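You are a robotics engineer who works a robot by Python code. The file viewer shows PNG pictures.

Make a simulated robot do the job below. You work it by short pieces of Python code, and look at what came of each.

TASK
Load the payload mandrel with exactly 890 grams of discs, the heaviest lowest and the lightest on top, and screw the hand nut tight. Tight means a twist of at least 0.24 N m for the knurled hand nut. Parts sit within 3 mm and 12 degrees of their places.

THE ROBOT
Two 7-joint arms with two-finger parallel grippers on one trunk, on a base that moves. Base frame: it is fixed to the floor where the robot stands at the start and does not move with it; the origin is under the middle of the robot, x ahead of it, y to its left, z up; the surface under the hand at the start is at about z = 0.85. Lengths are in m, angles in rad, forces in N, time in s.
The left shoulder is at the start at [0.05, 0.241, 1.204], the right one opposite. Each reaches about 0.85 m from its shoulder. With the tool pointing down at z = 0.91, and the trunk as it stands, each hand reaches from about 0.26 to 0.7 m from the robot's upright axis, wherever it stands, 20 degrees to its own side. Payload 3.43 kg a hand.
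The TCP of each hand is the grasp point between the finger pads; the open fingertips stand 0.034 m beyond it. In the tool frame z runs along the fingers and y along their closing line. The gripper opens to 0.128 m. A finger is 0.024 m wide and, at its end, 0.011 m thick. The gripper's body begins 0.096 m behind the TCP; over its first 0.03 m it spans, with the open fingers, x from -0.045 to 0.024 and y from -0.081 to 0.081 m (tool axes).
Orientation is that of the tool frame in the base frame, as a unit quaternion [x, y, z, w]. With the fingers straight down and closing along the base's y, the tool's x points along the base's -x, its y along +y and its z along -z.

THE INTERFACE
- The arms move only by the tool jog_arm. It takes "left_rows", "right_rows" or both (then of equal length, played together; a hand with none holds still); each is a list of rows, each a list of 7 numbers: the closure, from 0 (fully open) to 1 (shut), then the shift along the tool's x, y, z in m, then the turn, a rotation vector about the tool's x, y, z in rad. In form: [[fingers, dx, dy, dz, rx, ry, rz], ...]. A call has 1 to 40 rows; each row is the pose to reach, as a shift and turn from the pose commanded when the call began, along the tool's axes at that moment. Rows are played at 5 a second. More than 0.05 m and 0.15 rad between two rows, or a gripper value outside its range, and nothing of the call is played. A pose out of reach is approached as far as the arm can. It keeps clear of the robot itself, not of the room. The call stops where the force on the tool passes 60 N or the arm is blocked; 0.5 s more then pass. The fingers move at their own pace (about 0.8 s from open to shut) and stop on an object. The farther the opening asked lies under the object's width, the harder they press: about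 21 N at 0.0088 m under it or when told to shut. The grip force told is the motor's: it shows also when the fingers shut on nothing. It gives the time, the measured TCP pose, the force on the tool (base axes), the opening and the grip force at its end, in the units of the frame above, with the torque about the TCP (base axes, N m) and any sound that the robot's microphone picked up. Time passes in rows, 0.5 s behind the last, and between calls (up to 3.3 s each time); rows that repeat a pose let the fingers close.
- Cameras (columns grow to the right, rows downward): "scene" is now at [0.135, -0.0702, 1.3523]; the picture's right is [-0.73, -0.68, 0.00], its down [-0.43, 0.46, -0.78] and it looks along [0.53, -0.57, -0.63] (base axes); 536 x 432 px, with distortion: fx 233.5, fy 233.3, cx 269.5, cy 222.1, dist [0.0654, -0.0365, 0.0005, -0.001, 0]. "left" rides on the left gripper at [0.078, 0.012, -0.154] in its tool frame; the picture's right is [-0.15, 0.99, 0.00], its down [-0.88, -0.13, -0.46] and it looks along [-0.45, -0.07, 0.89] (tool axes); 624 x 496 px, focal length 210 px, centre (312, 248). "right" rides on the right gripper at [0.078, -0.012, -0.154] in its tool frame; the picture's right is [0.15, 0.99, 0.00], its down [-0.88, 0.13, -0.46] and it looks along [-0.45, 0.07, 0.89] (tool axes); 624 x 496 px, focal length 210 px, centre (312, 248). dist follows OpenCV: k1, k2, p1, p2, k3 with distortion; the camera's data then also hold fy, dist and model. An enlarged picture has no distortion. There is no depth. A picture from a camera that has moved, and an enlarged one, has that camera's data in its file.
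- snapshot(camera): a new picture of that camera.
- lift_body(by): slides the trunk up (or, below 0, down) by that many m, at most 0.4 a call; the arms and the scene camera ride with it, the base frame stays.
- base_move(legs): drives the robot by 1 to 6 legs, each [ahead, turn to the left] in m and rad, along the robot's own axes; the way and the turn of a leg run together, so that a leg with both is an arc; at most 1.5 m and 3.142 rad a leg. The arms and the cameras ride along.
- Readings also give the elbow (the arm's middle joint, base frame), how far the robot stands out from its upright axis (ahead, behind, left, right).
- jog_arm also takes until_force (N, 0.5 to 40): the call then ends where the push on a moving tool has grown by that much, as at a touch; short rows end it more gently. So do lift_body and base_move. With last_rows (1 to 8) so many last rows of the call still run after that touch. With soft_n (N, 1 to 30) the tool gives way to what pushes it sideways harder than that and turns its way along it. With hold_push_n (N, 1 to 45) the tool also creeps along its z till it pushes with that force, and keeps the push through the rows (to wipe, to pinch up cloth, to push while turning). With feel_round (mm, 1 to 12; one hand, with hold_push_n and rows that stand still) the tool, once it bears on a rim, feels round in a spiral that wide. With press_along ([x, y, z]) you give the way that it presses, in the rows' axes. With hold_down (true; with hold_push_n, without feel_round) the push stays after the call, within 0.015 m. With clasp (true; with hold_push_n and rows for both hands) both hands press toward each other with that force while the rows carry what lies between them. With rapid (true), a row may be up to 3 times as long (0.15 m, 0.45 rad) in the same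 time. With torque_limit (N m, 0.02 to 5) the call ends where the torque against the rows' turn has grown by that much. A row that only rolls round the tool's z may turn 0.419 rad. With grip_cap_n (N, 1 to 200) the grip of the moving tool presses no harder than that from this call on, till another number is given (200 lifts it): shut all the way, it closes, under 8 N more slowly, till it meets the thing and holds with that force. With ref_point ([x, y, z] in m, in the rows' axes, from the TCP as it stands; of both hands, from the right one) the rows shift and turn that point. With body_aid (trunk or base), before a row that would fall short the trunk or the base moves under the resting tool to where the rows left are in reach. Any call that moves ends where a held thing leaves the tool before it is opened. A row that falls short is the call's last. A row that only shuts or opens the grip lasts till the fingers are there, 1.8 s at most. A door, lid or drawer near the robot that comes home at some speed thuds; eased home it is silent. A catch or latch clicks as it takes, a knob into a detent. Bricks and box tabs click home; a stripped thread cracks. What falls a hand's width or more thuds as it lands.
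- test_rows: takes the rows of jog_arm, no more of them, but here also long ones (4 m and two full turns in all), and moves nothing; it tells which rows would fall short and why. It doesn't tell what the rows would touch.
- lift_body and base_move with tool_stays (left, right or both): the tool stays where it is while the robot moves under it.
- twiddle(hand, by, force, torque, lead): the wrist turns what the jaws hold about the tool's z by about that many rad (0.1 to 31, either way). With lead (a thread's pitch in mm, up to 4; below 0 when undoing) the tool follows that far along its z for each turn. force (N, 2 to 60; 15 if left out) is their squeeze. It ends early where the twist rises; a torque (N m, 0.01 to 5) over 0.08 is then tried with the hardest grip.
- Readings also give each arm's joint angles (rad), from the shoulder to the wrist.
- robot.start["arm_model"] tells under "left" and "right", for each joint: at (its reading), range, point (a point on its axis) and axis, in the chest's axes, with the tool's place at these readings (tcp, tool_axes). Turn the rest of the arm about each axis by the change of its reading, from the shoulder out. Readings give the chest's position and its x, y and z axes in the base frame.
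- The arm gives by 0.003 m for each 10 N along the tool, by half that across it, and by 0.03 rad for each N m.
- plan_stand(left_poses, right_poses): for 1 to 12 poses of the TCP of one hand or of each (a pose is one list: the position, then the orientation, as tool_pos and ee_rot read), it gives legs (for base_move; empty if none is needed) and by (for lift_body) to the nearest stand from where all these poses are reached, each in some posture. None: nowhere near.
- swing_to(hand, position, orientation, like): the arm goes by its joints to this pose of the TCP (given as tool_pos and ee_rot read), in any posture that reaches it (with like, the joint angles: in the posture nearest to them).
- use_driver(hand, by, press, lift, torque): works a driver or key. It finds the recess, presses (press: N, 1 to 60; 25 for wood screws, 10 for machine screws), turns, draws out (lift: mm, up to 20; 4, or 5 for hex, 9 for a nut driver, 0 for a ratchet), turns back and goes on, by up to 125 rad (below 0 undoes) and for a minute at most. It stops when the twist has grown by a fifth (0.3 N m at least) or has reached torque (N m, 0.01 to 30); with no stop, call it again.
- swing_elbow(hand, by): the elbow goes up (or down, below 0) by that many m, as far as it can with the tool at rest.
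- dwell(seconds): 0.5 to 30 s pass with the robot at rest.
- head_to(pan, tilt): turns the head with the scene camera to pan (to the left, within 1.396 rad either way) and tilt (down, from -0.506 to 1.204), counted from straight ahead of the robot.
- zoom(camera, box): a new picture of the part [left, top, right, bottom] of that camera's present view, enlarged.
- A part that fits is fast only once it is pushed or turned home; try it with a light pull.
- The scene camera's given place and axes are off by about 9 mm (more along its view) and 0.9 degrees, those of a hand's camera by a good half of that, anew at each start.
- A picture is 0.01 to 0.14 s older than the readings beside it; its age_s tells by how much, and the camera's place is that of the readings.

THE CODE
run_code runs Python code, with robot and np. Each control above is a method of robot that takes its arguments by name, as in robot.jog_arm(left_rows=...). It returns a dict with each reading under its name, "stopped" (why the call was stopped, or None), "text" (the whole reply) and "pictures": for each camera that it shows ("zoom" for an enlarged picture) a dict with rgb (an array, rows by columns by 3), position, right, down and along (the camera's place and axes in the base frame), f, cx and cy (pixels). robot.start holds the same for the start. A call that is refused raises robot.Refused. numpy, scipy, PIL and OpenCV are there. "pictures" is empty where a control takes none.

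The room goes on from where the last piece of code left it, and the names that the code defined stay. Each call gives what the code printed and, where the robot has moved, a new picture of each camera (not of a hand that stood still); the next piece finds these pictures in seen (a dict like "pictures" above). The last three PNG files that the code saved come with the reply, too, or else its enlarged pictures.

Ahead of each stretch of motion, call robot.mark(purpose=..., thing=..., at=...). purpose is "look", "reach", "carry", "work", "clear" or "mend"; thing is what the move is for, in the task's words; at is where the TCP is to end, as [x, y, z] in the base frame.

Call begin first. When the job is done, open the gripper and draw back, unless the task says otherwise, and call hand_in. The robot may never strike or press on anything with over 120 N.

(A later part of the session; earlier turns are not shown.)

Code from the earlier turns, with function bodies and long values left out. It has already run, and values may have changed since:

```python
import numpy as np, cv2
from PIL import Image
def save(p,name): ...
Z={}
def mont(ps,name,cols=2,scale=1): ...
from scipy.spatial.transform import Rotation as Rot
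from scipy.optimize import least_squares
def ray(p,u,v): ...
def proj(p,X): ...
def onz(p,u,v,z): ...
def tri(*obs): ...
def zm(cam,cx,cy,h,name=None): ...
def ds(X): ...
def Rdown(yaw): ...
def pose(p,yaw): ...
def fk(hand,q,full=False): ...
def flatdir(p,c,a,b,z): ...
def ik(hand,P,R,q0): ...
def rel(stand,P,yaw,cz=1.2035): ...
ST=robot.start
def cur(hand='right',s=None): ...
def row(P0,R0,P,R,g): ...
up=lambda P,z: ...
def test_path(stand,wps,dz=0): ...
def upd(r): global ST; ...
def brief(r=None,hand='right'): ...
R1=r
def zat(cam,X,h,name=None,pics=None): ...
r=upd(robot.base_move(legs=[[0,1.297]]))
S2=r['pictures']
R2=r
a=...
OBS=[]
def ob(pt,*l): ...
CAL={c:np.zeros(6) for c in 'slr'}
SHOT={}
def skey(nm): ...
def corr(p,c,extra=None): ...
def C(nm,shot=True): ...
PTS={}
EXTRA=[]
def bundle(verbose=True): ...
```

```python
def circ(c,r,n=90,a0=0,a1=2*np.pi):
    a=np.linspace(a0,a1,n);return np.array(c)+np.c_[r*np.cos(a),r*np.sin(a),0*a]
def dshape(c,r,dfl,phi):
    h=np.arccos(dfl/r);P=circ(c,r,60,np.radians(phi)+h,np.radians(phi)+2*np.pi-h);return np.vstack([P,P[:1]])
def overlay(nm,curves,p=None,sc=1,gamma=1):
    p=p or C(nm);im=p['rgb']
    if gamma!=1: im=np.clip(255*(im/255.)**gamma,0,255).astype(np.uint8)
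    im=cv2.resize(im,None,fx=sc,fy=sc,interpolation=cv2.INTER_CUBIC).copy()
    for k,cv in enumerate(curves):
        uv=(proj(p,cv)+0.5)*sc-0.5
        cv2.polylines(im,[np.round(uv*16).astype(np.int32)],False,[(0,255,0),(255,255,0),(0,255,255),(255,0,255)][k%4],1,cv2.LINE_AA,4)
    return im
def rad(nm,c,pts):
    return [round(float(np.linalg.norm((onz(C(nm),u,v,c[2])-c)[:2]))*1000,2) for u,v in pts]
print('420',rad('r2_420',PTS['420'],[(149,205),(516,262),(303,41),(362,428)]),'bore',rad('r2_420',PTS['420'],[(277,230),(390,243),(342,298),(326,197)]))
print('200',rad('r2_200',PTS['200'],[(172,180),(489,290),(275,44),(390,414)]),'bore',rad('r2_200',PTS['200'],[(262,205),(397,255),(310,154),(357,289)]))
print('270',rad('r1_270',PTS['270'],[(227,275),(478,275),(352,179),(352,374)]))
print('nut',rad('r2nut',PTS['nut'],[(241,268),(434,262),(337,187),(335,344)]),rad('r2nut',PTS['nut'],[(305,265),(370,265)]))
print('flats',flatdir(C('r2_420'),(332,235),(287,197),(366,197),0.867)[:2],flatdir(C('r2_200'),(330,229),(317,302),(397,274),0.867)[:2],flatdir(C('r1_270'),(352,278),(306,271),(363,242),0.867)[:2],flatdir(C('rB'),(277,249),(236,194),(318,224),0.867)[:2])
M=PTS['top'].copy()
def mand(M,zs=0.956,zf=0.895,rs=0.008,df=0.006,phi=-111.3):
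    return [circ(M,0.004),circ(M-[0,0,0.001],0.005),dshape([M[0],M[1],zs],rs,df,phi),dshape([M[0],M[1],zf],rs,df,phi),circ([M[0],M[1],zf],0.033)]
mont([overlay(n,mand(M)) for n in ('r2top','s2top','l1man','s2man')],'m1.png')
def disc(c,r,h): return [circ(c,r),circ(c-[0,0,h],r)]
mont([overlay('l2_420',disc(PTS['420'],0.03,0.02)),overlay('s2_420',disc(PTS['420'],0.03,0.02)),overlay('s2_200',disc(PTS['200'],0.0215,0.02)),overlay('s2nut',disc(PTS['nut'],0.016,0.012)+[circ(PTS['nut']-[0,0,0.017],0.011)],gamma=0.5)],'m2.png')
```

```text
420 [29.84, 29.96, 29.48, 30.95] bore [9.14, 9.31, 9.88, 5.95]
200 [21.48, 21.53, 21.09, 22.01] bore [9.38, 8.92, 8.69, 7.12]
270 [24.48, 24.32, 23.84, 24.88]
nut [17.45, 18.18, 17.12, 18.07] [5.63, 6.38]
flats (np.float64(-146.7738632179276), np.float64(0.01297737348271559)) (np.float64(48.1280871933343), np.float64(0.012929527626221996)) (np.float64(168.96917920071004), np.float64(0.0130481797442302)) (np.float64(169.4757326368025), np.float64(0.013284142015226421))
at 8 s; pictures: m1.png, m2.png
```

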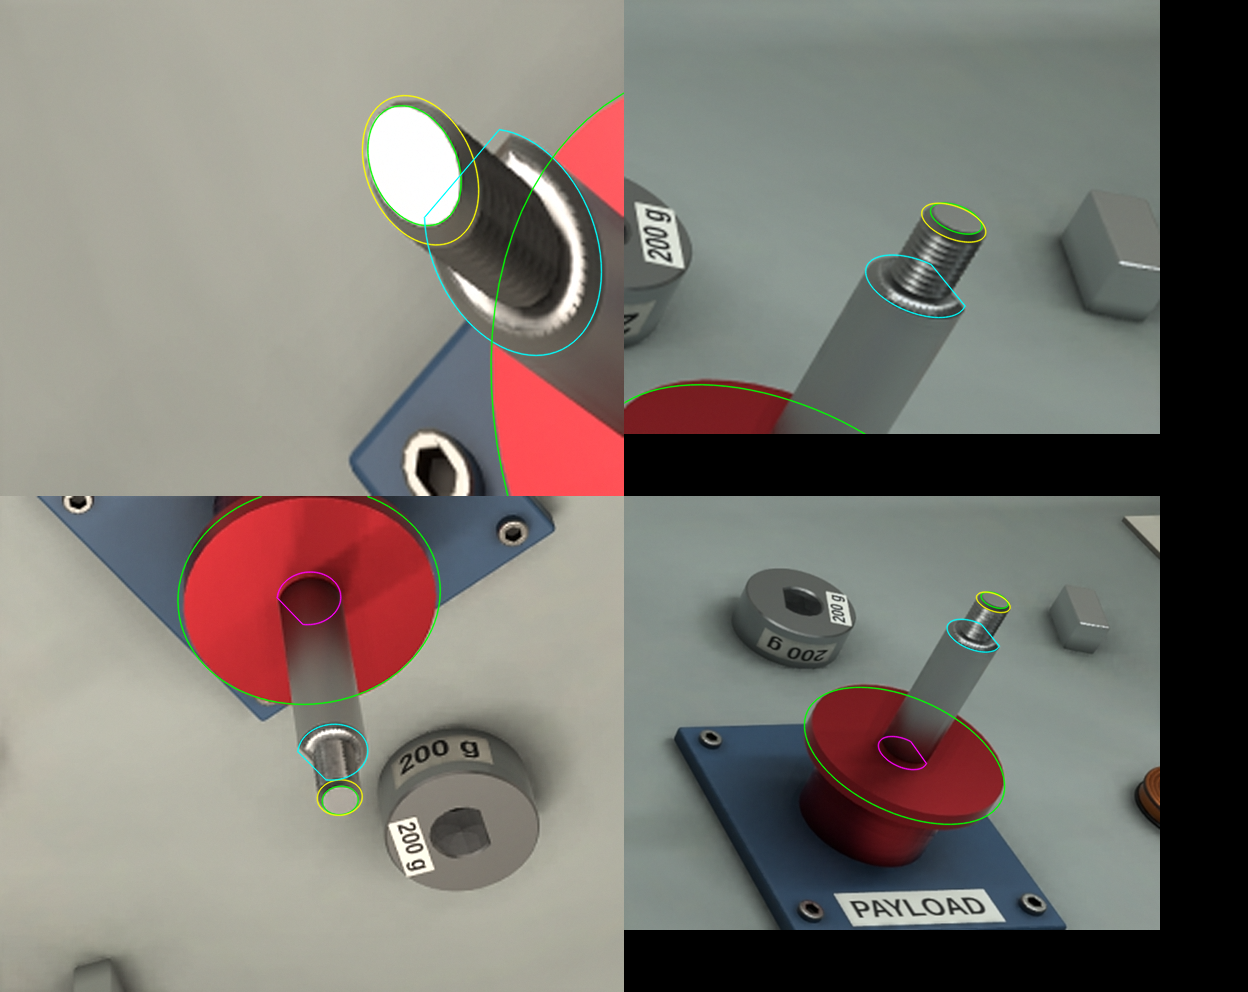

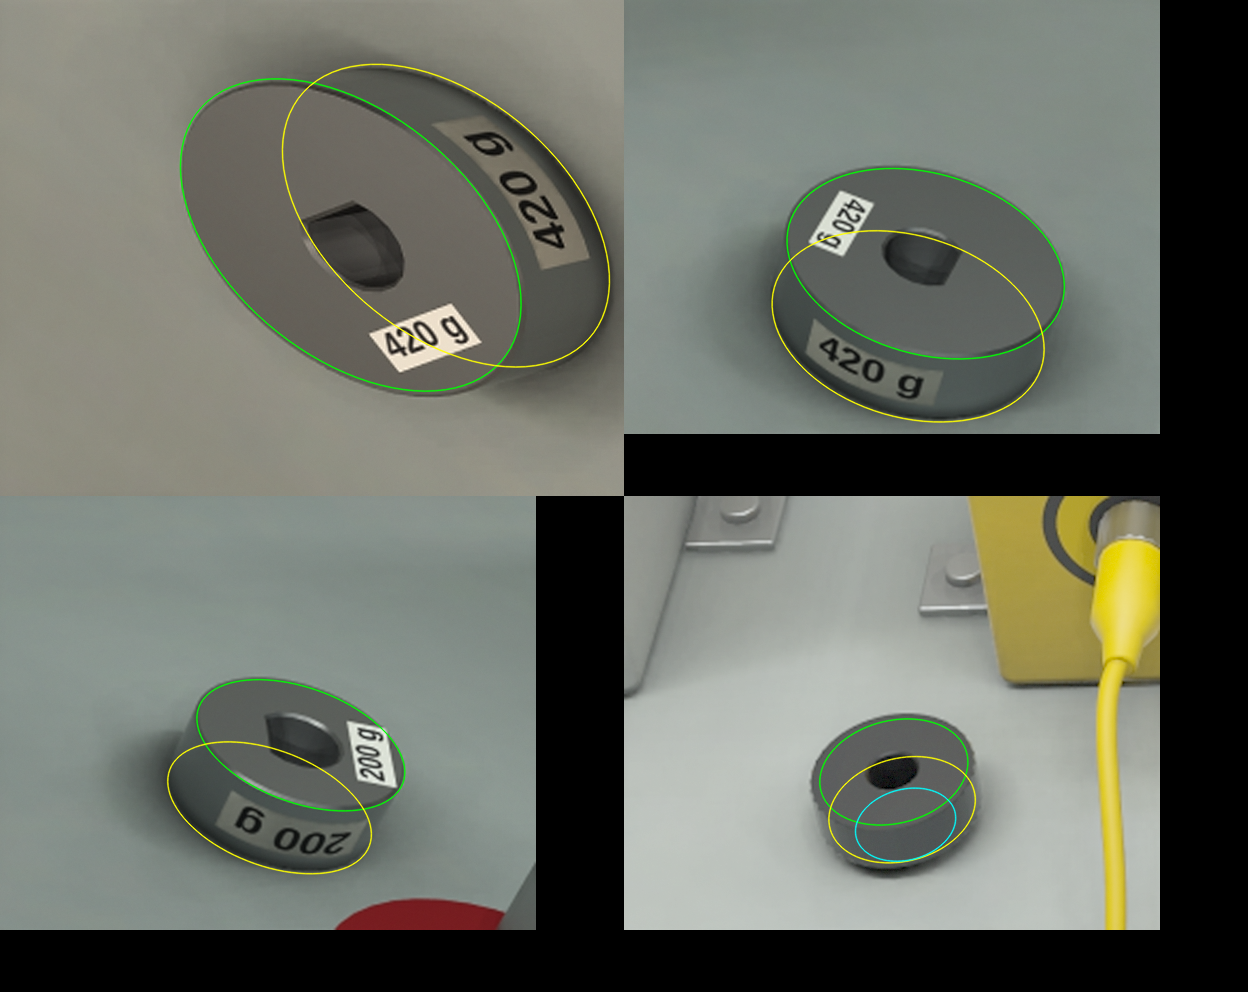

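```python
from scipy.interpolate import CubicSpline, PchipInterpolator
def yaw_of(R):
    m=R.as_matrix();return np.degrees(np.arctan2(-m[1,0],-m[0,0]))
YAW=yaw_of(cur()[1])
def cyaw():
    y=yaw_of(cur()[1]);return y+360*np.round((YAW-y)/360)
def clos(w): return float(np.clip(1-w/0.128,0,1))
GRIP=0.0
def plan(wps,g=None,vmax=0.04,wmax=0.135,gspan=(0.1,0.8),nmin=3,hold=0):
    """wps: list of (P,yaw_deg), tool vertical; smooth eased path"""
    P0,R0=cur();y0=cyaw()
    K=np.array([np.r_[P0,np.radians(y0)]]+[np.r_[p,np.radians(y)] for p,y in wps])
    seg=np.maximum(np.linalg.norm(np.diff(K[:,:3],axis=0),axis=1)/vmax,np.abs(np.diff(K[:,3]))/wmax)+1e-6
    t=np.r_[0,np.cumsum(seg)]
    f=PchipInterpolator(t,K) if len(K)>2 else (lambda s:K[0]+np.outer(s/t[-1],K[1]-K[0]))
    tt=np.linspace(0,t[-1],600);D=f(tt)
    L=np.r_[0,np.cumsum(np.maximum(np.linalg.norm(np.diff(D[:,:3],axis=0),axis=1)/vmax,np.abs(np.diff(D[:,3]))/wmax)+1e-9)]
    ramp=2.5
    n=max(nmin,int(np.ceil(L[-1]+ramp)))
    k=np.arange(n)+0.5;v=np.minimum(1,np.minimum(k,n-k)/min(ramp,n/2));u=np.cumsum(v)/v.sum()
    Q=f(np.interp(u*L[-1],L,tt))
    tilt=Rdown(np.radians(y0)).inv()*R0
    g1=GRIP if g is None else g
    rows=[]
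    for i,q in enumerate(Q):
        R=Rdown(q[3])*Rot.from_rotvec(tilt.as_rotvec()*(1-u[i]))
        a=np.clip(((i+1)/n-gspan[0])/(gspan[1]-gspan[0]),0,1)
        rows.append(row(P0,R0,q[:3],R,GRIP+(g1-GRIP)*a))
    rows+= [rows[-1]]*hold
    return rows,wps[-1][1],g1
def go(wps,g=None,test=False,jog={},**kw):
    global YAW,GRIP
    rows,y,g1=plan(wps,g,**kw)
    t=robot.test_rows(right_rows=rows)
    if test or 'every row is in reach' not in t['text']:
        print(len(rows),'rows;',t['text']);return None
    r=upd(robot.jog_arm(right_rows=rows,**jog));YAW=y;GRIP=g1;brief(r)
    if r['stopped']: print(r['text'])
    return r
a=[zm('right',238,222,14,'r2fa'),zm('right',384,243,14,'r2fb')]
H=np.r_[PTS['420'][:2],0.96]
robot.mark(purpose='reach',thing='420 g disc',at=[float(H[0]),float(H[1]),0.885])
r=go([(np.r_[H[:2]+[-0.012,0.025],1.06],-70),(H,-100)],g=clos(0.086))
pc=r['pictures']
a+=[zat('right',PTS['420'],40,'r3_420',pc),zm('right',312,235,80,'r3f')]
mont(a,'m1.png')
```

```text
t 12.2 stop: None | P [ 0.6029 -0.5065  0.9613] yaw -100.0 zaxis [-0.001  0.002 -1.   ] F [-1.0, -0.3, -1.3] T [0.0, 0.03, -0.04] w 0.0863 g 0.0 q [0.3, 1.953, -0.696, 1.717, -1.234, 1.171, -1.08] base [0.0785, -0.1043, 0.432] chest [0.0799, -0.1041, 1.2047]
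at 12 s; pictures: scene, right, m1.png
```

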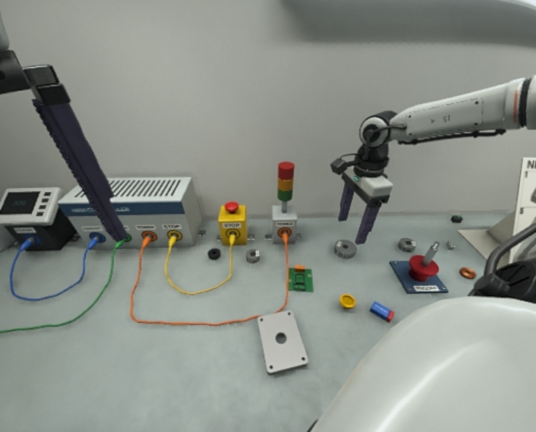

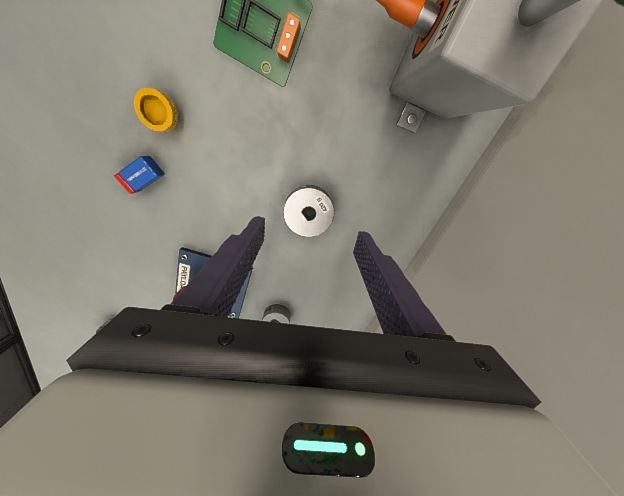

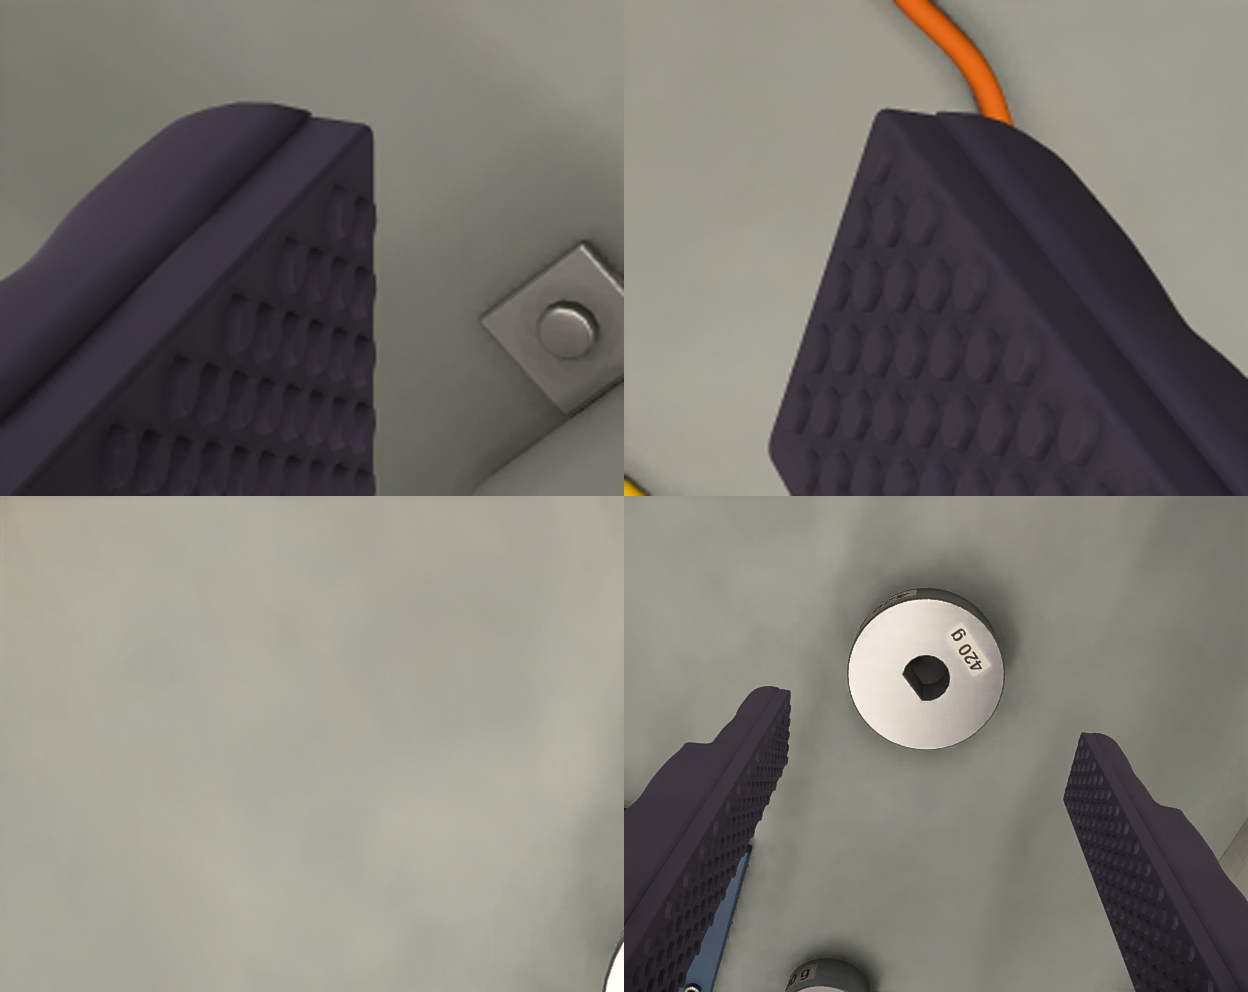

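```python
print(r['pictures'].keys())
def zat(cam,X,h,name=None):
    p=robot.snapshot(camera=cam)['pictures'][cam];u,v=proj(corr(p,CAL[cam[0]]),X)[0]
    return zm(cam,u,v,h,name)
a=[zat('right',PTS['420'],34,'r3_420'),zm('right',215,285,45,'r3pl'),zm('right',261,226,14,'r3fa'),zm('right',362,242,14,'r3fb')]
a[0]=overlay('r3_420',disc(PTS['420'],0.0302,0.02)+[dshape(PTS['420'],0.0092,0.0065,-146.7)])
mont(a,'m1.png')
print(proj(C('r3_420'),PTS['420']),proj(C('r3pl'),PTS['B']),proj(C('r3pl'),PTS['C']))
a=[zat('scene',[0.603,-0.506,0.91],42,'s3f')]
P,R=cur()
cv=[P+R.apply([[0.012,s*0.043,-0.05],[0.012,s*0.043,0.034],[-0.012,s*0.043,0.034],[-0.012,s*0.043,-0.05]]) for s in (1,-1)]
mont([overlay('s3f',cv,sc=2,gamma=0.6)],'m2.png')
mont([overlay('r3f',cv,sc=2,gamma=0.6)],'m3.png')
```

```text
dict_keys([])
[[311.906  247.9252]] [[158.3803  93.1662]] [[484.9396 187.0123]]
at 12 s; pictures: m1.png
```

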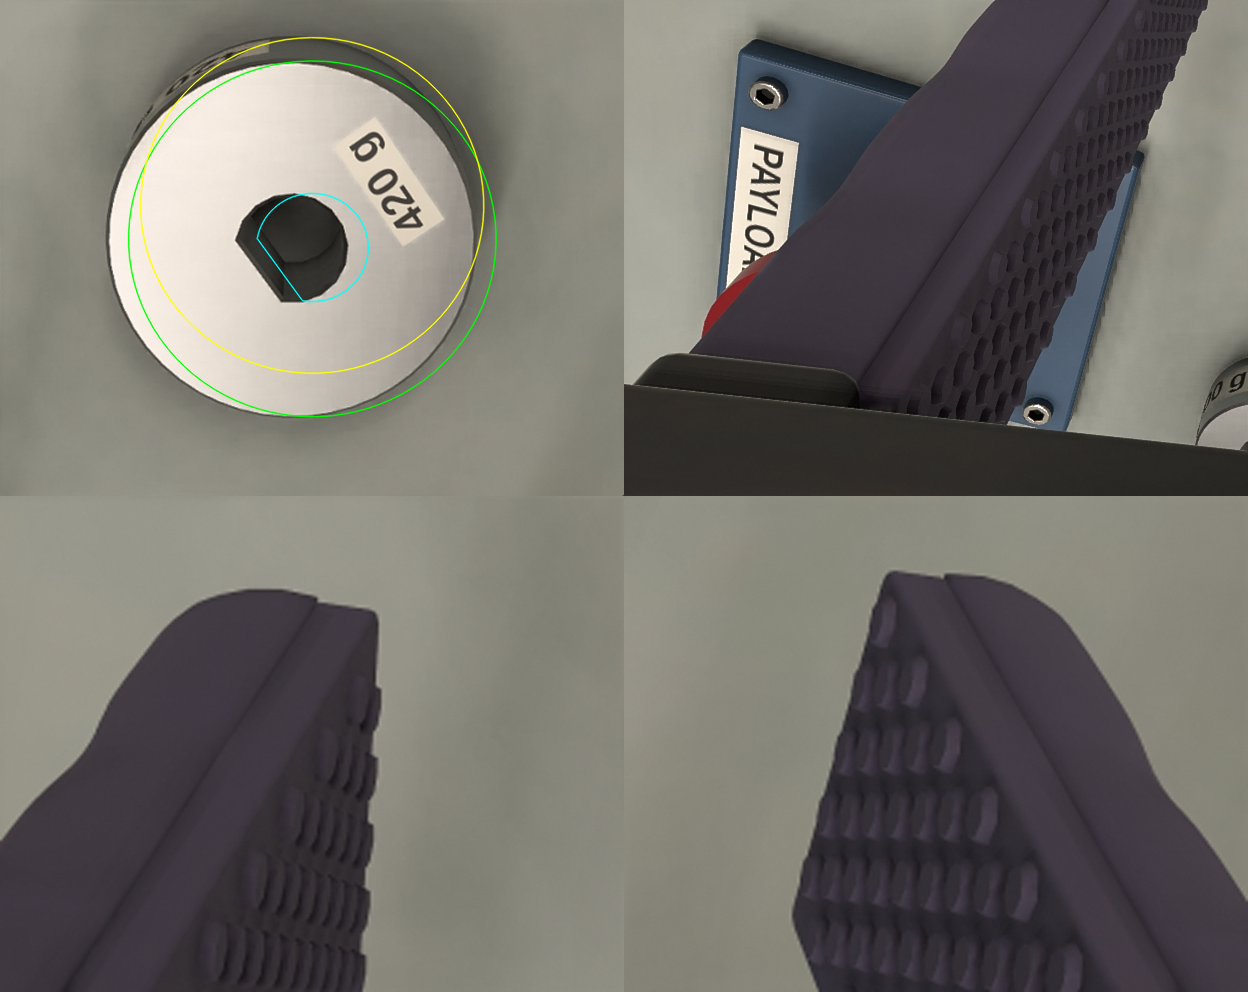

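View /workdir/runs/start0/m2.png

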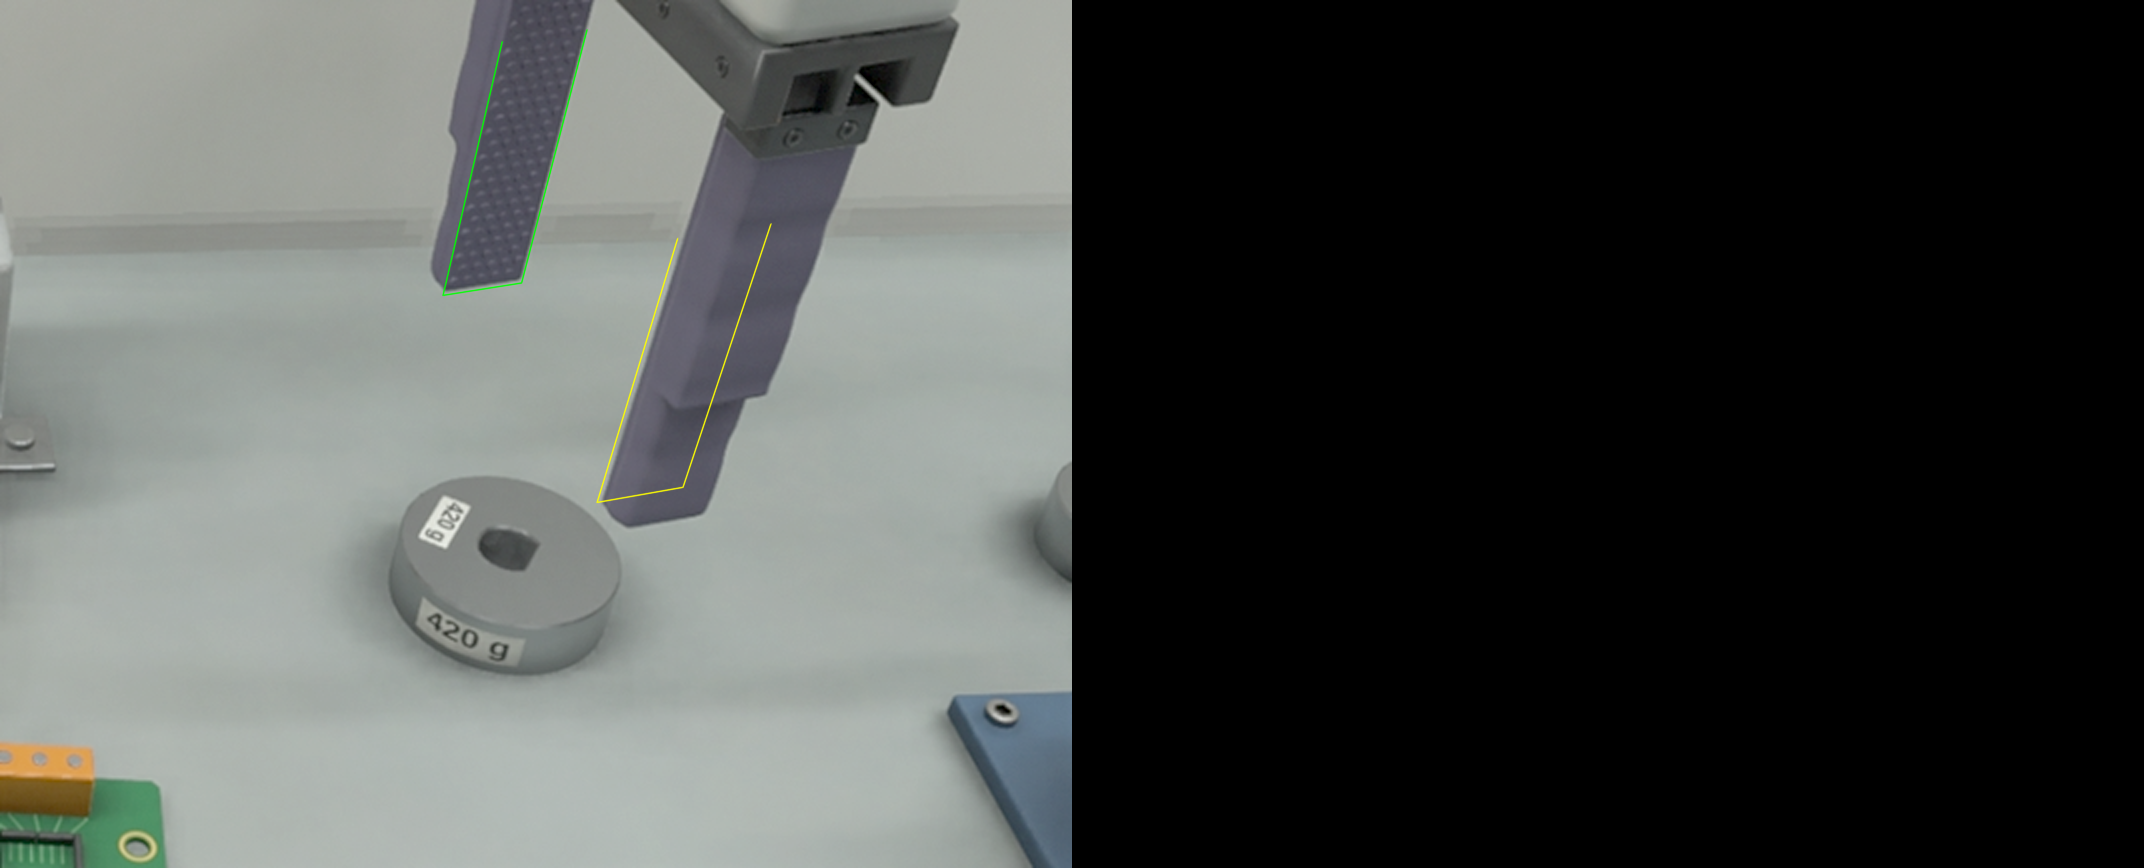

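View /workdir/runs/start0/m3.png

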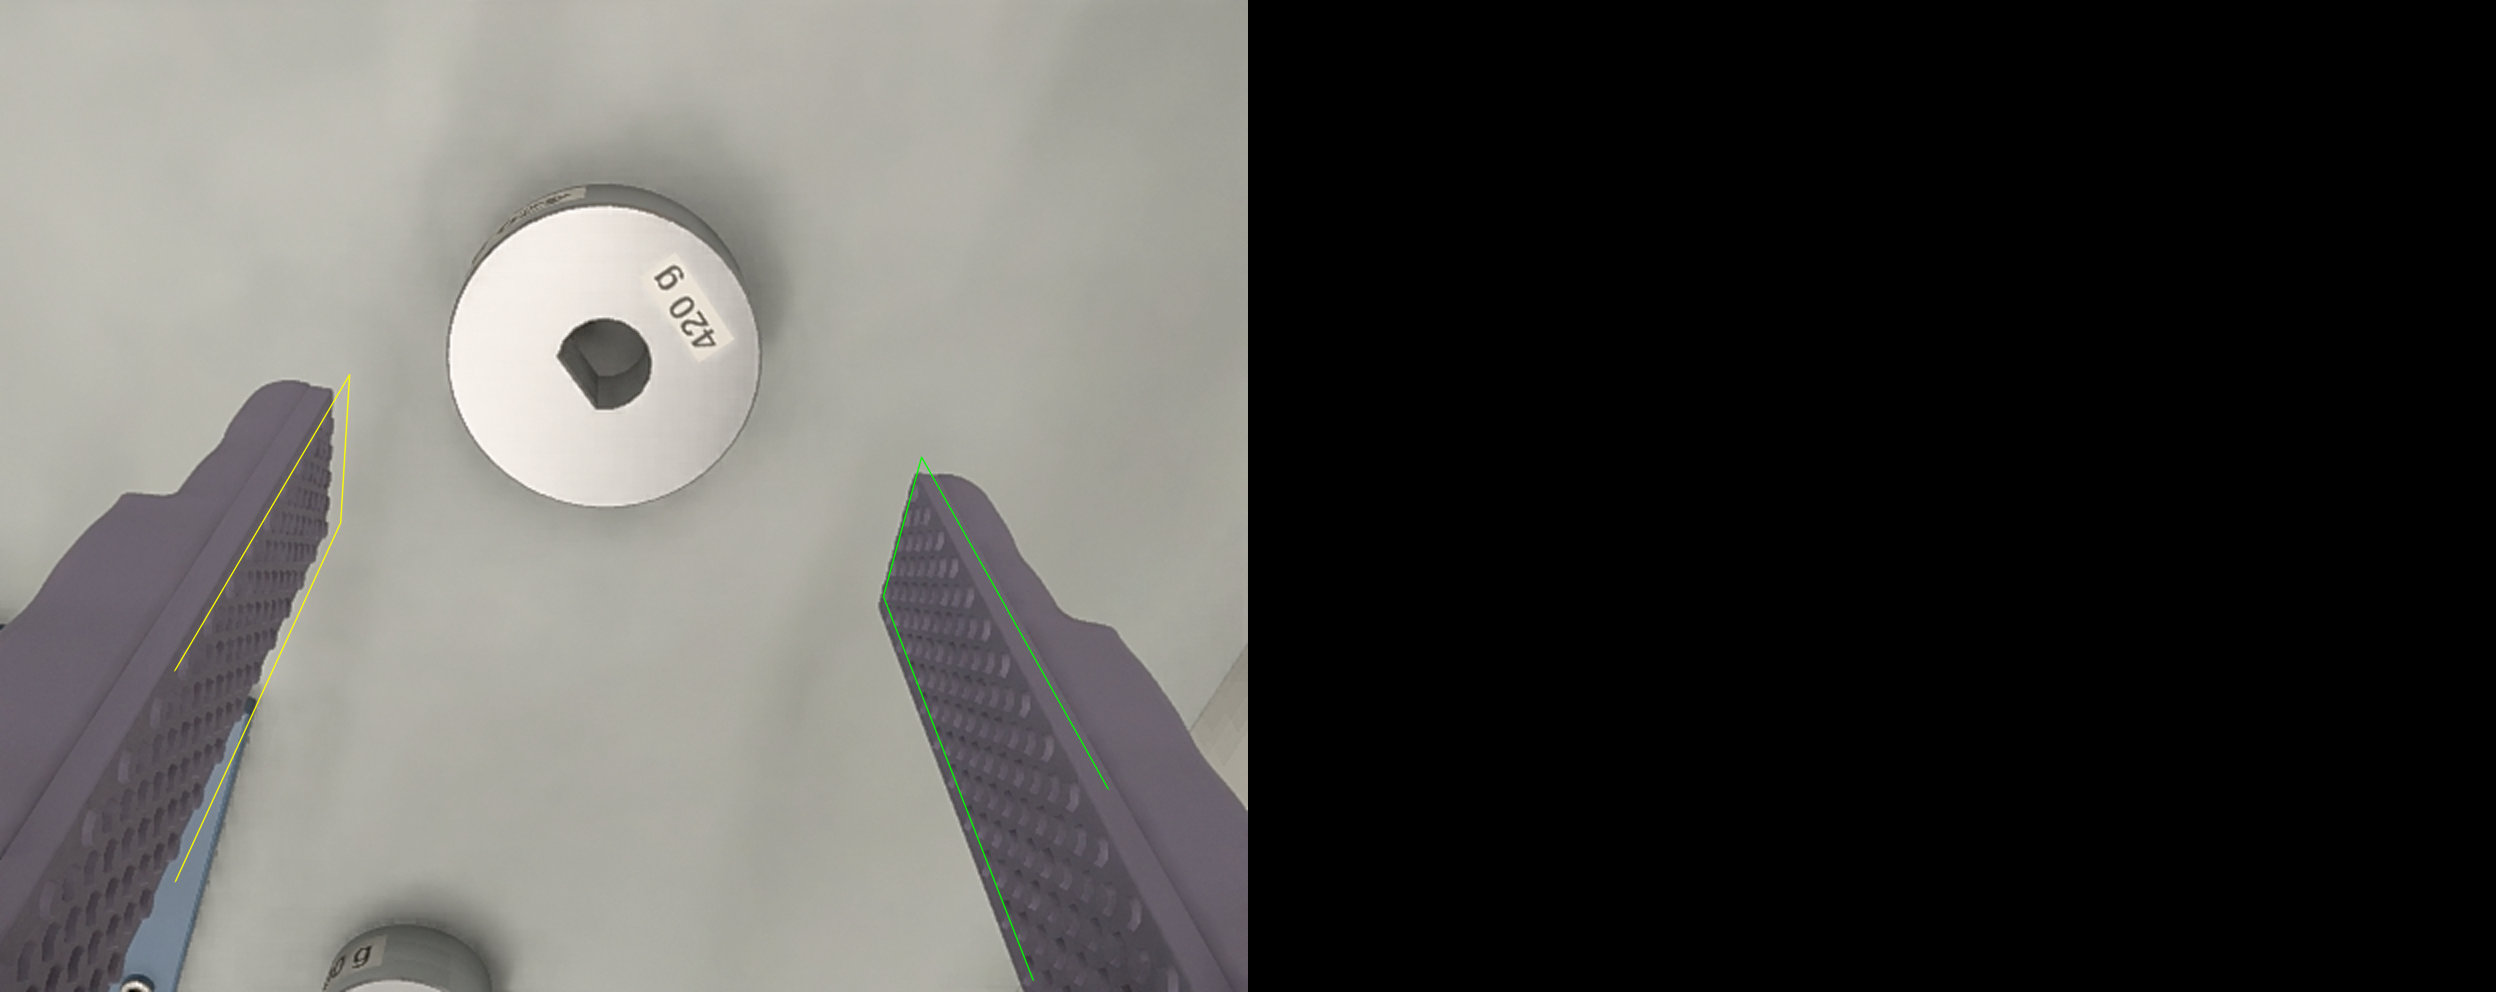

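```python
R3=ST
def mont(ps,name,cols=2,scale=1):
    ims=[p['rgb'] if isinstance(p,dict) else p for p in ps];cols=min(cols,len(ims))
    H=max(i.shape[0] for i in ims);W=max(i.shape[1] for i in ims)
    rows=(len(ims)+cols-1)//cols
    M=np.zeros((rows*H,cols*W,3),np.uint8)
    for k,i in enumerate(ims):
        M[(k//cols)*H:(k//cols)*H+i.shape[0],(k%cols)*W:(k%cols)*W+i.shape[1]]=i
    if scale!=1: M=cv2.resize(M,None,fx=scale,fy=scale,interpolation=cv2.INTER_CUBIC)
    Image.fromarray(M).save(name)
def fitcirc(nm,c,r,search=10,p=None,arcs=None,n=120,fix_r=False,pol=0):
    """fit a horizontal circle at height c[2] to the strongest radial edges"""
    from scipy.ndimage import map_coordinates,gaussian_filter
    p=p or C(nm);g=gaussian_filter(p['rgb'].astype(float).mean(2),1.0);c=np.array(c,float)
    for it,s in enumerate((search,max(3,search/2),3)):
        a=np.linspace(0,2*np.pi,n,endpoint=False)
        if arcs is not None: a=np.concatenate([np.radians(np.arange(x,y,3.)) for x,y in arcs])
        d=np.c_[np.cos(a),np.sin(a),0*a];u0=proj(p,c+r*d);u1=proj(p,c+r*1.01*d);nn=u1-u0;nn/=np.linalg.norm(nn,axis=1)[:,None]
        t=np.arange(-s,s+.01,.25);S=u0[:,None]+t[None,:,None]*nn[:,None]
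        v=map_coordinates(g,[S[...,1],S[...,0]],order=1,mode='nearest');gr=np.gradient(v,axis=1)
        gr=np.abs(gr) if pol==0 else gr*pol
        k=gr.argmax(1);E=S[np.arange(len(a)),k];W=np.array([onz(p,u,v,c[2]) for u,v in E])[:,:2]
        sol=least_squares(lambda x:np.r_[np.linalg.norm(W-x[:2],axis=1)-x[2],(x[2]-r)*(100 if fix_r else 0)],np.r_[c[:2],r],loss='cauchy',f_scale=1.5e-4,x_scale=1e-3)
        c[:2]=sol.x[:2];r=sol.x[2]
    return c,r,float(np.median(np.abs(sol.fun))),proj(p,c)[0]
c0=onz(C('r3_420'),291,248,0.8672)
f=fitcirc('r3_420',c0,0.030,pol=-1);print(f)
ob('420',('r3_420',*f[3]))
f=fitcirc('r2_420',PTS['420'],0.030,search=6,pol=-1);print(f)
ob('B',('r3pl',142,96));ob('D',('r3pl',412,413),('r2man',201,214))
FOB=[('r2fa',R2,1,-1,372,125),('r2fb',R2,1,1,256,109),('r2fb',R2,-1,1,145,448),('r3fa',R3,1,-1,378,116),('r3fb',R3,1,1,264,75),('r3fb',R3,-1,1,168,419),('s3f',R3,1,1,222.3,144.8),('s3f',R3,-1,1,260.3,138.8)]
PAR={'fing':np.array([0.011,0.0005,0.0338])}
def fres(P,cal):
    a,dl,zt=P['fing'];out=[(a-0.0115)/0.001,(dl-0.0005)/0.001,(zt-0.0338)/0.0005]
    for nm,rd,sx,sy,u,v in FOB:
        p,R=cur('right',rd);X=p+R.apply([sx*a,sy*(rd['right_gripper_width']/2+dl),zt])
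        sg=Z[nm]['f']*(0.0002/0.2 if nm[0]=='r' else 0.001/0.6)
        out+=list((proj(corr(Z[nm],cal[nm[0]]),X)[0]-[u,v])/sg)
    return out
def geom(P,cal):
    return [(P['420'][2]-P['200'][2])/0.0003,(P['420'][2]-P['270'][2])/0.0003,(P['A'][2]-P['B'][2])/0.0002,(P['C'][2]-P['B'][2])/0.0002,(P['D'][2]-P['B'][2])/0.0002]+list(((P['A']+P['B']+P['C']+P['D'])/4-P['top'])[:2]/0.0003)
EXTRA=[fres,geom]
import inspect
def bundle(verbose=True):
    names=sorted({o[0] for o in OBS})+list(PAR);shots=sorted({skey(o[1]) for o in OBS})
    X0=[PTS[n] if n in PTS else PAR[n] if n in PAR else tri(*[(C(o[1]),o[2],o[3]) for o in OBS if o[0]==n])[0] for n in names]
    x0=np.r_[CAL['s'],CAL['l'],CAL['r'],np.ravel(X0),np.ravel([SHOT.get(s,np.zeros(6)) for s in shots])]
    pr={'s':np.r_[.005,.005,.008,[.009]*3],'l':np.r_[.003,.003,.004,[.005]*3],'r':np.r_[.003,.003,.004,[.005]*3]}
    sp={'s':np.r_[[.001]*3,[.0015]*3],'l':np.r_[[.0004]*3,[.0012]*3],'r':np.r_[[.0004]*3,[.0012]*3]}
    def un(x):
        cal={c:x[6*i:6*i+6] for i,c in enumerate('slr')}
        P={n:x[18+3*i:21+3*i] for i,n in enumerate(names)};o=18+3*len(names)
        sh={s:x[o+6*i:o+6*i+6] for i,s in enumerate(shots)}
        return cal,P,sh
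    keys=[skey(o[1]) for o in OBS]
    def f(x):
        cal,P,sh=un(x);res=[];cache={}
        for (pt,nm,u,v),k in zip(OBS,keys):
            if nm not in cache: cache[nm]=corr(Z[nm],cal[nm[0]],sh[k])
            sg=max(1.2,Z[nm]['f']/210*0.15)
            res.append((proj(cache[nm],P[pt])[0]-[u,v])/sg)
        for c in 'slr': res.append(cal[c]/pr[c])
        for s in shots: res.append(sh[s]/sp[s[0]])
        for e in EXTRA: res.append(np.atleast_1d(e(P,cal)))
        return np.concatenate(res)
    s=least_squares(f,x0,x_scale=0.001,max_nfev=12)
    cal,P,sh=un(s.x);CAL.update(cal);PTS.update(P);SHOT.update(sh)
    cov=np.linalg.inv(s.jac.T@s.jac);sd=np.sqrt(np.diag(cov))
    if verbose:
        print('cost',2*s.cost,'n',len(s.fun)-len(x0))
        for i,c in enumerate('slr'): print(c,cal[c],'+-',sd[6*i:6*i+6])
        for i,n in enumerate(names): print(n,P[n],'+-',sd[18+3*i:21+3*i])
        for k,o in enumerate(OBS):
            e=s.fun[2*k:2*k+2]
            if np.abs(e).max()>2: print('big',o,e)
        print('shots max',np.abs(np.array(list(sh.values()))).max(0))
bundle();print(np.round(fres(PTS,CAL),1))
```

```text
(array([ 0.5987, -0.5056,  0.8672]), np.float64(0.029917491446181634), 3.760588624519487e-05, array([290.9822, 248.5151]))
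(array([ 0.6028, -0.5052,  0.8672]), np.float64(0.029683163748906383), 3.8232893146635666e-05, array([333.1456, 239.7588]))
cost 427.1473211469517 n 86
s [-0.0039 -0.0054  0.0045  0.0016  0.002   0.0084] +- [0.0015 0.0016 0.001  0.0022 0.0021 0.0013]
l [-0.0024 -0.0027 -0.0095  0.0037  0.0041 -0.0025] +- [0.0009 0.0013 0.0011 0.002  0.0013 0.0012]
r [ 0.0007 -0.004   0.002   0.0017  0.0068 -0.0029] +- [0.0003 0.0003 0.0009 0.0013 0.0012 0.0011]
200 [ 0.5441 -0.6789  0.8708] +- [0.0006 0.0007 0.0011]
270 [ 0.2208 -0.8233  0.8707] +- [0.0006 0.0008 0.0011]
420 [ 0.6009 -0.5029  0.8707] +- [0.0005 0.0005 0.0011]
A [ 0.3998 -0.6395  0.8618] +- [0.0005 0.0005 0.0011]
B [ 0.4295 -0.5633  0.8619] +- [0.0005 0.0005 0.0011]
C [ 0.5061 -0.5927  0.8619] +- [0.0005 0.0006 0.0011]
D [ 0.4762 -0.6692  0.8619] +- [0.0005 0.0006 0.0011]
nut [ 0.7314 -0.1469  0.8686] +- [0.001  0.0006 0.0015]
top [ 0.4528 -0.6163  0.9763] +- [0.0004 0.0005 0.0011]
fing [0.0117 0.0014 0.0339] +- [0.0001 0.0002 0.0005]
shots max [0.0004 0.0005 0.0003 0.0018 0.0009 0.0008]
[ 0.2  0.9  0.2  9.6  4.2  5.7  4.1  5.3  3.3 -9.  -4.9 -5.4 -3.6 -4.9
 -3.3 -0.4  0.5 -0.3  0.5]
at 12 s; pictures: none, as the robot has not moved
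```

```python
for nm,rd in (('r420',robot.start),('r1_420',R1),('r2_420',R2),('r2fa',R2),('r3_420',R3),('r3f',R3),('r3fa',R3)):
    p=Z[nm];P,R=cur('right',rd)
    print(nm,R.inv().apply(p['position']-P),R.inv().apply(p['right']),R.inv().apply(p['along']))
r=robot.snapshot(camera='right');print(r['text']);print(r.keys())
print(R3['text'])
```

```text
r420 [ 0.0771 -0.013  -0.1539] [ 0.1474  0.9891 -0.0015] [-0.4487  0.0682  0.8911]
r1_420 [ 0.076  -0.0124 -0.1537] [0.1461 0.9893 0.0005] [-0.4526  0.0664  0.8892]
r2_420 [ 0.0782 -0.0147 -0.1547] [ 0.149   0.9888 -0.0015] [-0.4508  0.0694  0.89  ]
r2fa [ 0.0782 -0.0147 -0.1547] [ 0.149   0.9888 -0.0015] [-0.4508  0.0694  0.89  ]
r3_420 [ 0.0767 -0.0111 -0.1542] [0.1478 0.989  0.0003] [-0.4505  0.067   0.8903]
r3f [ 0.0767 -0.0111 -0.1542] [0.1478 0.989  0.0003] [-0.4505  0.067   0.8903]
r3fa [ 0.0767 -0.0111 -0.1542] [0.1478 0.989  0.0003] [-0.4505  0.067   0.8903]
taken
dict_keys(['stopped', 'text', 'taken', 'pictures'])
clock: 12.2
left_tool_pos: [0.4285, 0.0213, 1.2296]
left_ee_rot: [-0.214, 0.977, 0.001, 0.0]
left_contact_force: [-0.3, 0.6, -0.8]
left_ft_torque: [-0.01, -0.03, -0.01]
left_gripper_width: 0.1281
left_grip_force: 0.0
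left_joint angles: [2.152, 0.091, -1.433, 1.379, -1.019, 1.84, -1.735]
left_elbow: [0.2554, 0.2508, 1.3748]
right_tool_pos: [0.6029, -0.5065, 0.9613]
right_ee_rot: [0.766, 0.643, 0.0, -0.001]
right_contact_force: [-1.0, -0.3, -1.3]
right_ft_torque: [0.0, 0.03, -0.04]
right_gripper_width: 0.0863
right_grip_force: 0.0
right_joint angles: [0.3, 1.953, -0.696, 1.717, -1.234, 1.171, -1.08]
right_elbow: [0.3328, -0.5766, 1.3057]
right joints allow a turn about the tool's z of: [4.887, -1.92]
trunk travel left (down, up): [-0.375, 0.026]
robot x, y, heading: [0.0785, -0.1043, 0.432]
stands out: [0.417, 0.28, 0.309, 0.64]
chest position: [0.0799, -0.1041, 1.2047]
chest axes: [[0.9095, 0.4156, -0.0001], [-0.4156, 0.9095, 0.0001], [0.0002, -0.0001, 1.0]]
head pan, tilt: [-0.824, 0.681]
at 12 s; pictures: none, as the robot has not moved
```

```python
pl=robot.snapshot(camera='left')['pictures']['left'];ps=robot.snapshot(camera='scene')['pictures']['scene']
for a,b in ((S2['left'],pl),(S2['scene'],ps)):
    print(a['position'],b['position'],a['right'],b['right'],a['along'],b['along'])
    g=lambda p:np.float32(p['rgb'].mean(2))[20:200,20:300]
    print('shift',cv2.phaseCorrelate(g(a),g(b)))
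for nm,rd in (('l420',robot.start),('l1man',R1),('l2_420',R2)):
    p=Z[nm];P,R=cur('left',rd)
    print(nm,R.inv().apply(p['position']-P),R.inv().apply(p['right']),R.inv().apply(p['along']))
P,R=cur('left',R3);print(R.inv().apply(pl['position']-P),R.inv().apply(pl['right']),R.inv().apply(pl['along']))
for rd in (robot.start,R1,R2,R3):
    for h in ('right','left'):
        p,r=fk(h,rd[h+'_joint angles']);A=np.array(rd['chest axes']).T;x,y,hd=rd['robot x, y, heading']
        P,R=cur(h,rd);print(h,P-A@p, Rot.from_matrix(R.as_matrix()@(A@r).T).as_rotvec(),rd['chest position'])
```

```text
Traceback (most recent call last):
  File "code23", line 3, in <module>
    for a,b in ((S2['left'],pl),(S2['scene'],ps)):
                 ~~^^^^^^^^
KeyError: 'left'
at 12 s; pictures: none, as the robot has not moved
```

```python
for a,b in ((Z['l2_420'],pl),(Z['s2_420'],ps)):
    print(a['position'],b['position'],a['right'],b['right'],a['along'],b['along'])
for nm,rd in (('l420',robot.start),('l1man',R1),('l2_420',R2)):
    p=Z[nm];P,R=cur('left',rd)
    print(nm,R.inv().apply(p['position']-P),R.inv().apply(p['right']),R.inv().apply(p['along']))
P,R=cur('left',R3);print(R.inv().apply(pl['position']-P),R.inv().apply(pl['right']),R.inv().apply(pl['along']))
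for rd in (robot.start,R1,R2,R3):
    for h in ('right','left'):
        p,r=fk(h,rd[h+'_joint angles']);A=np.array(rd['chest axes']).T;x,y,hd=rd['robot x, y, heading']
        P,R=cur(h,rd);print(h,P-A@p, Rot.from_matrix(R.as_matrix()@(A@r).T).as_rotvec(),rd['chest position'])
# same boxes as before -> true image shift of the resting cameras
def rezoom(cam,nm):
    p=Z[nm];base=robot.snapshot(camera=cam)['pictures'][cam];k=p['f']/base['f'];H,W=p['rgb'].shape[:2]
    l=base['cx']-p['cx']/k;t=base['cy']-p['cy']/k
    return robot.zoom(camera=cam,box=[l,t,l+W/k,t+H/k])['pictures']['zoom']
q=rezoom('left','l2_420');print(q['f'],q['cx'],q['cy'],Z['l2_420']['f'],Z['l2_420']['cx'],Z['l2_420']['cy'],cv2.phaseCorrelate(np.float32(q['rgb'].mean(2)),np.float32(Z['l2_420']['rgb'].mean(2))))
mont([q,Z['l2_420']],'m1.png')
```

```text
[0.3543 0.0003 1.3837] [0.3545 0.0005 1.3837] [-0.2777  0.9607 -0.0005] [-0.2782  0.9605 -0.0005] [ 0.4374  0.126  -0.8903] [ 0.4373  0.1263 -0.8904]
[ 0.2313 -0.1127  1.3523] [ 0.2315 -0.1125  1.3529] [-0.3856 -0.9227 -0.0002] [-0.3853 -0.9228  0.    ] [ 0.7173 -0.2996 -0.629 ] [ 0.7173 -0.2995 -0.6292]
l420 [ 0.0775  0.0117 -0.1543] [-0.1491  0.9888 -0.0012] [-0.4505 -0.0668  0.8903]
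l1man [ 0.0808  0.011  -0.1523] [-0.1449  0.9894 -0.0012] [-0.4511 -0.065   0.8901]
l2_420 [ 0.076   0.0119 -0.154 ] [-0.1455  0.9894  0.0005] [-0.4503 -0.0666  0.8903]
[ 0.0759  0.0123 -0.1541] [-0.1488  0.9888  0.0025] [-0.4497 -0.0698  0.8905]
right [-0.0005 -0.0002  1.2041] [-0.0013 -0.0027 -0.0014] [-0.0019, -0.0001, 1.2035]
left [-0.0005 -0.0006  1.2028] [-0.0024 -0.0013  0.0015] [-0.0019, -0.0001, 1.2035]
right [ 0.0796 -0.1044  1.2042] [0.0024 0.0015 0.002 ] [0.0795, -0.1059, 1.2038]
left [ 0.081  -0.1062  1.2051] [-0.0015  0.0018  0.0006] [0.0795, -0.1059, 1.2038]
right [ 0.0789 -0.1032  1.204 ] [-0.0008 -0.0002 -0.0003] [0.0791, -0.1056, 1.2038]
left [ 0.0776 -0.1051  1.2026] [ 0.0009  0.0003 -0.0007] [0.0791, -0.1056, 1.2038]
right [ 0.0799 -0.105   1.2047] [ 0.0001 -0.0002 -0.001 ] [0.0799, -0.1041, 1.2047]
left [ 0.0778 -0.1059  1.2031] [ 0.0014 -0.      0.0018] [0.0799, -0.1041, 1.2047]
2605.1 3169.6 978.4 2605.1 3169.6 978.4 ((2.8554524281450995, 2.0702741242946274), 1.0393271798828125)
at 12 s; pictures: m1.png
```

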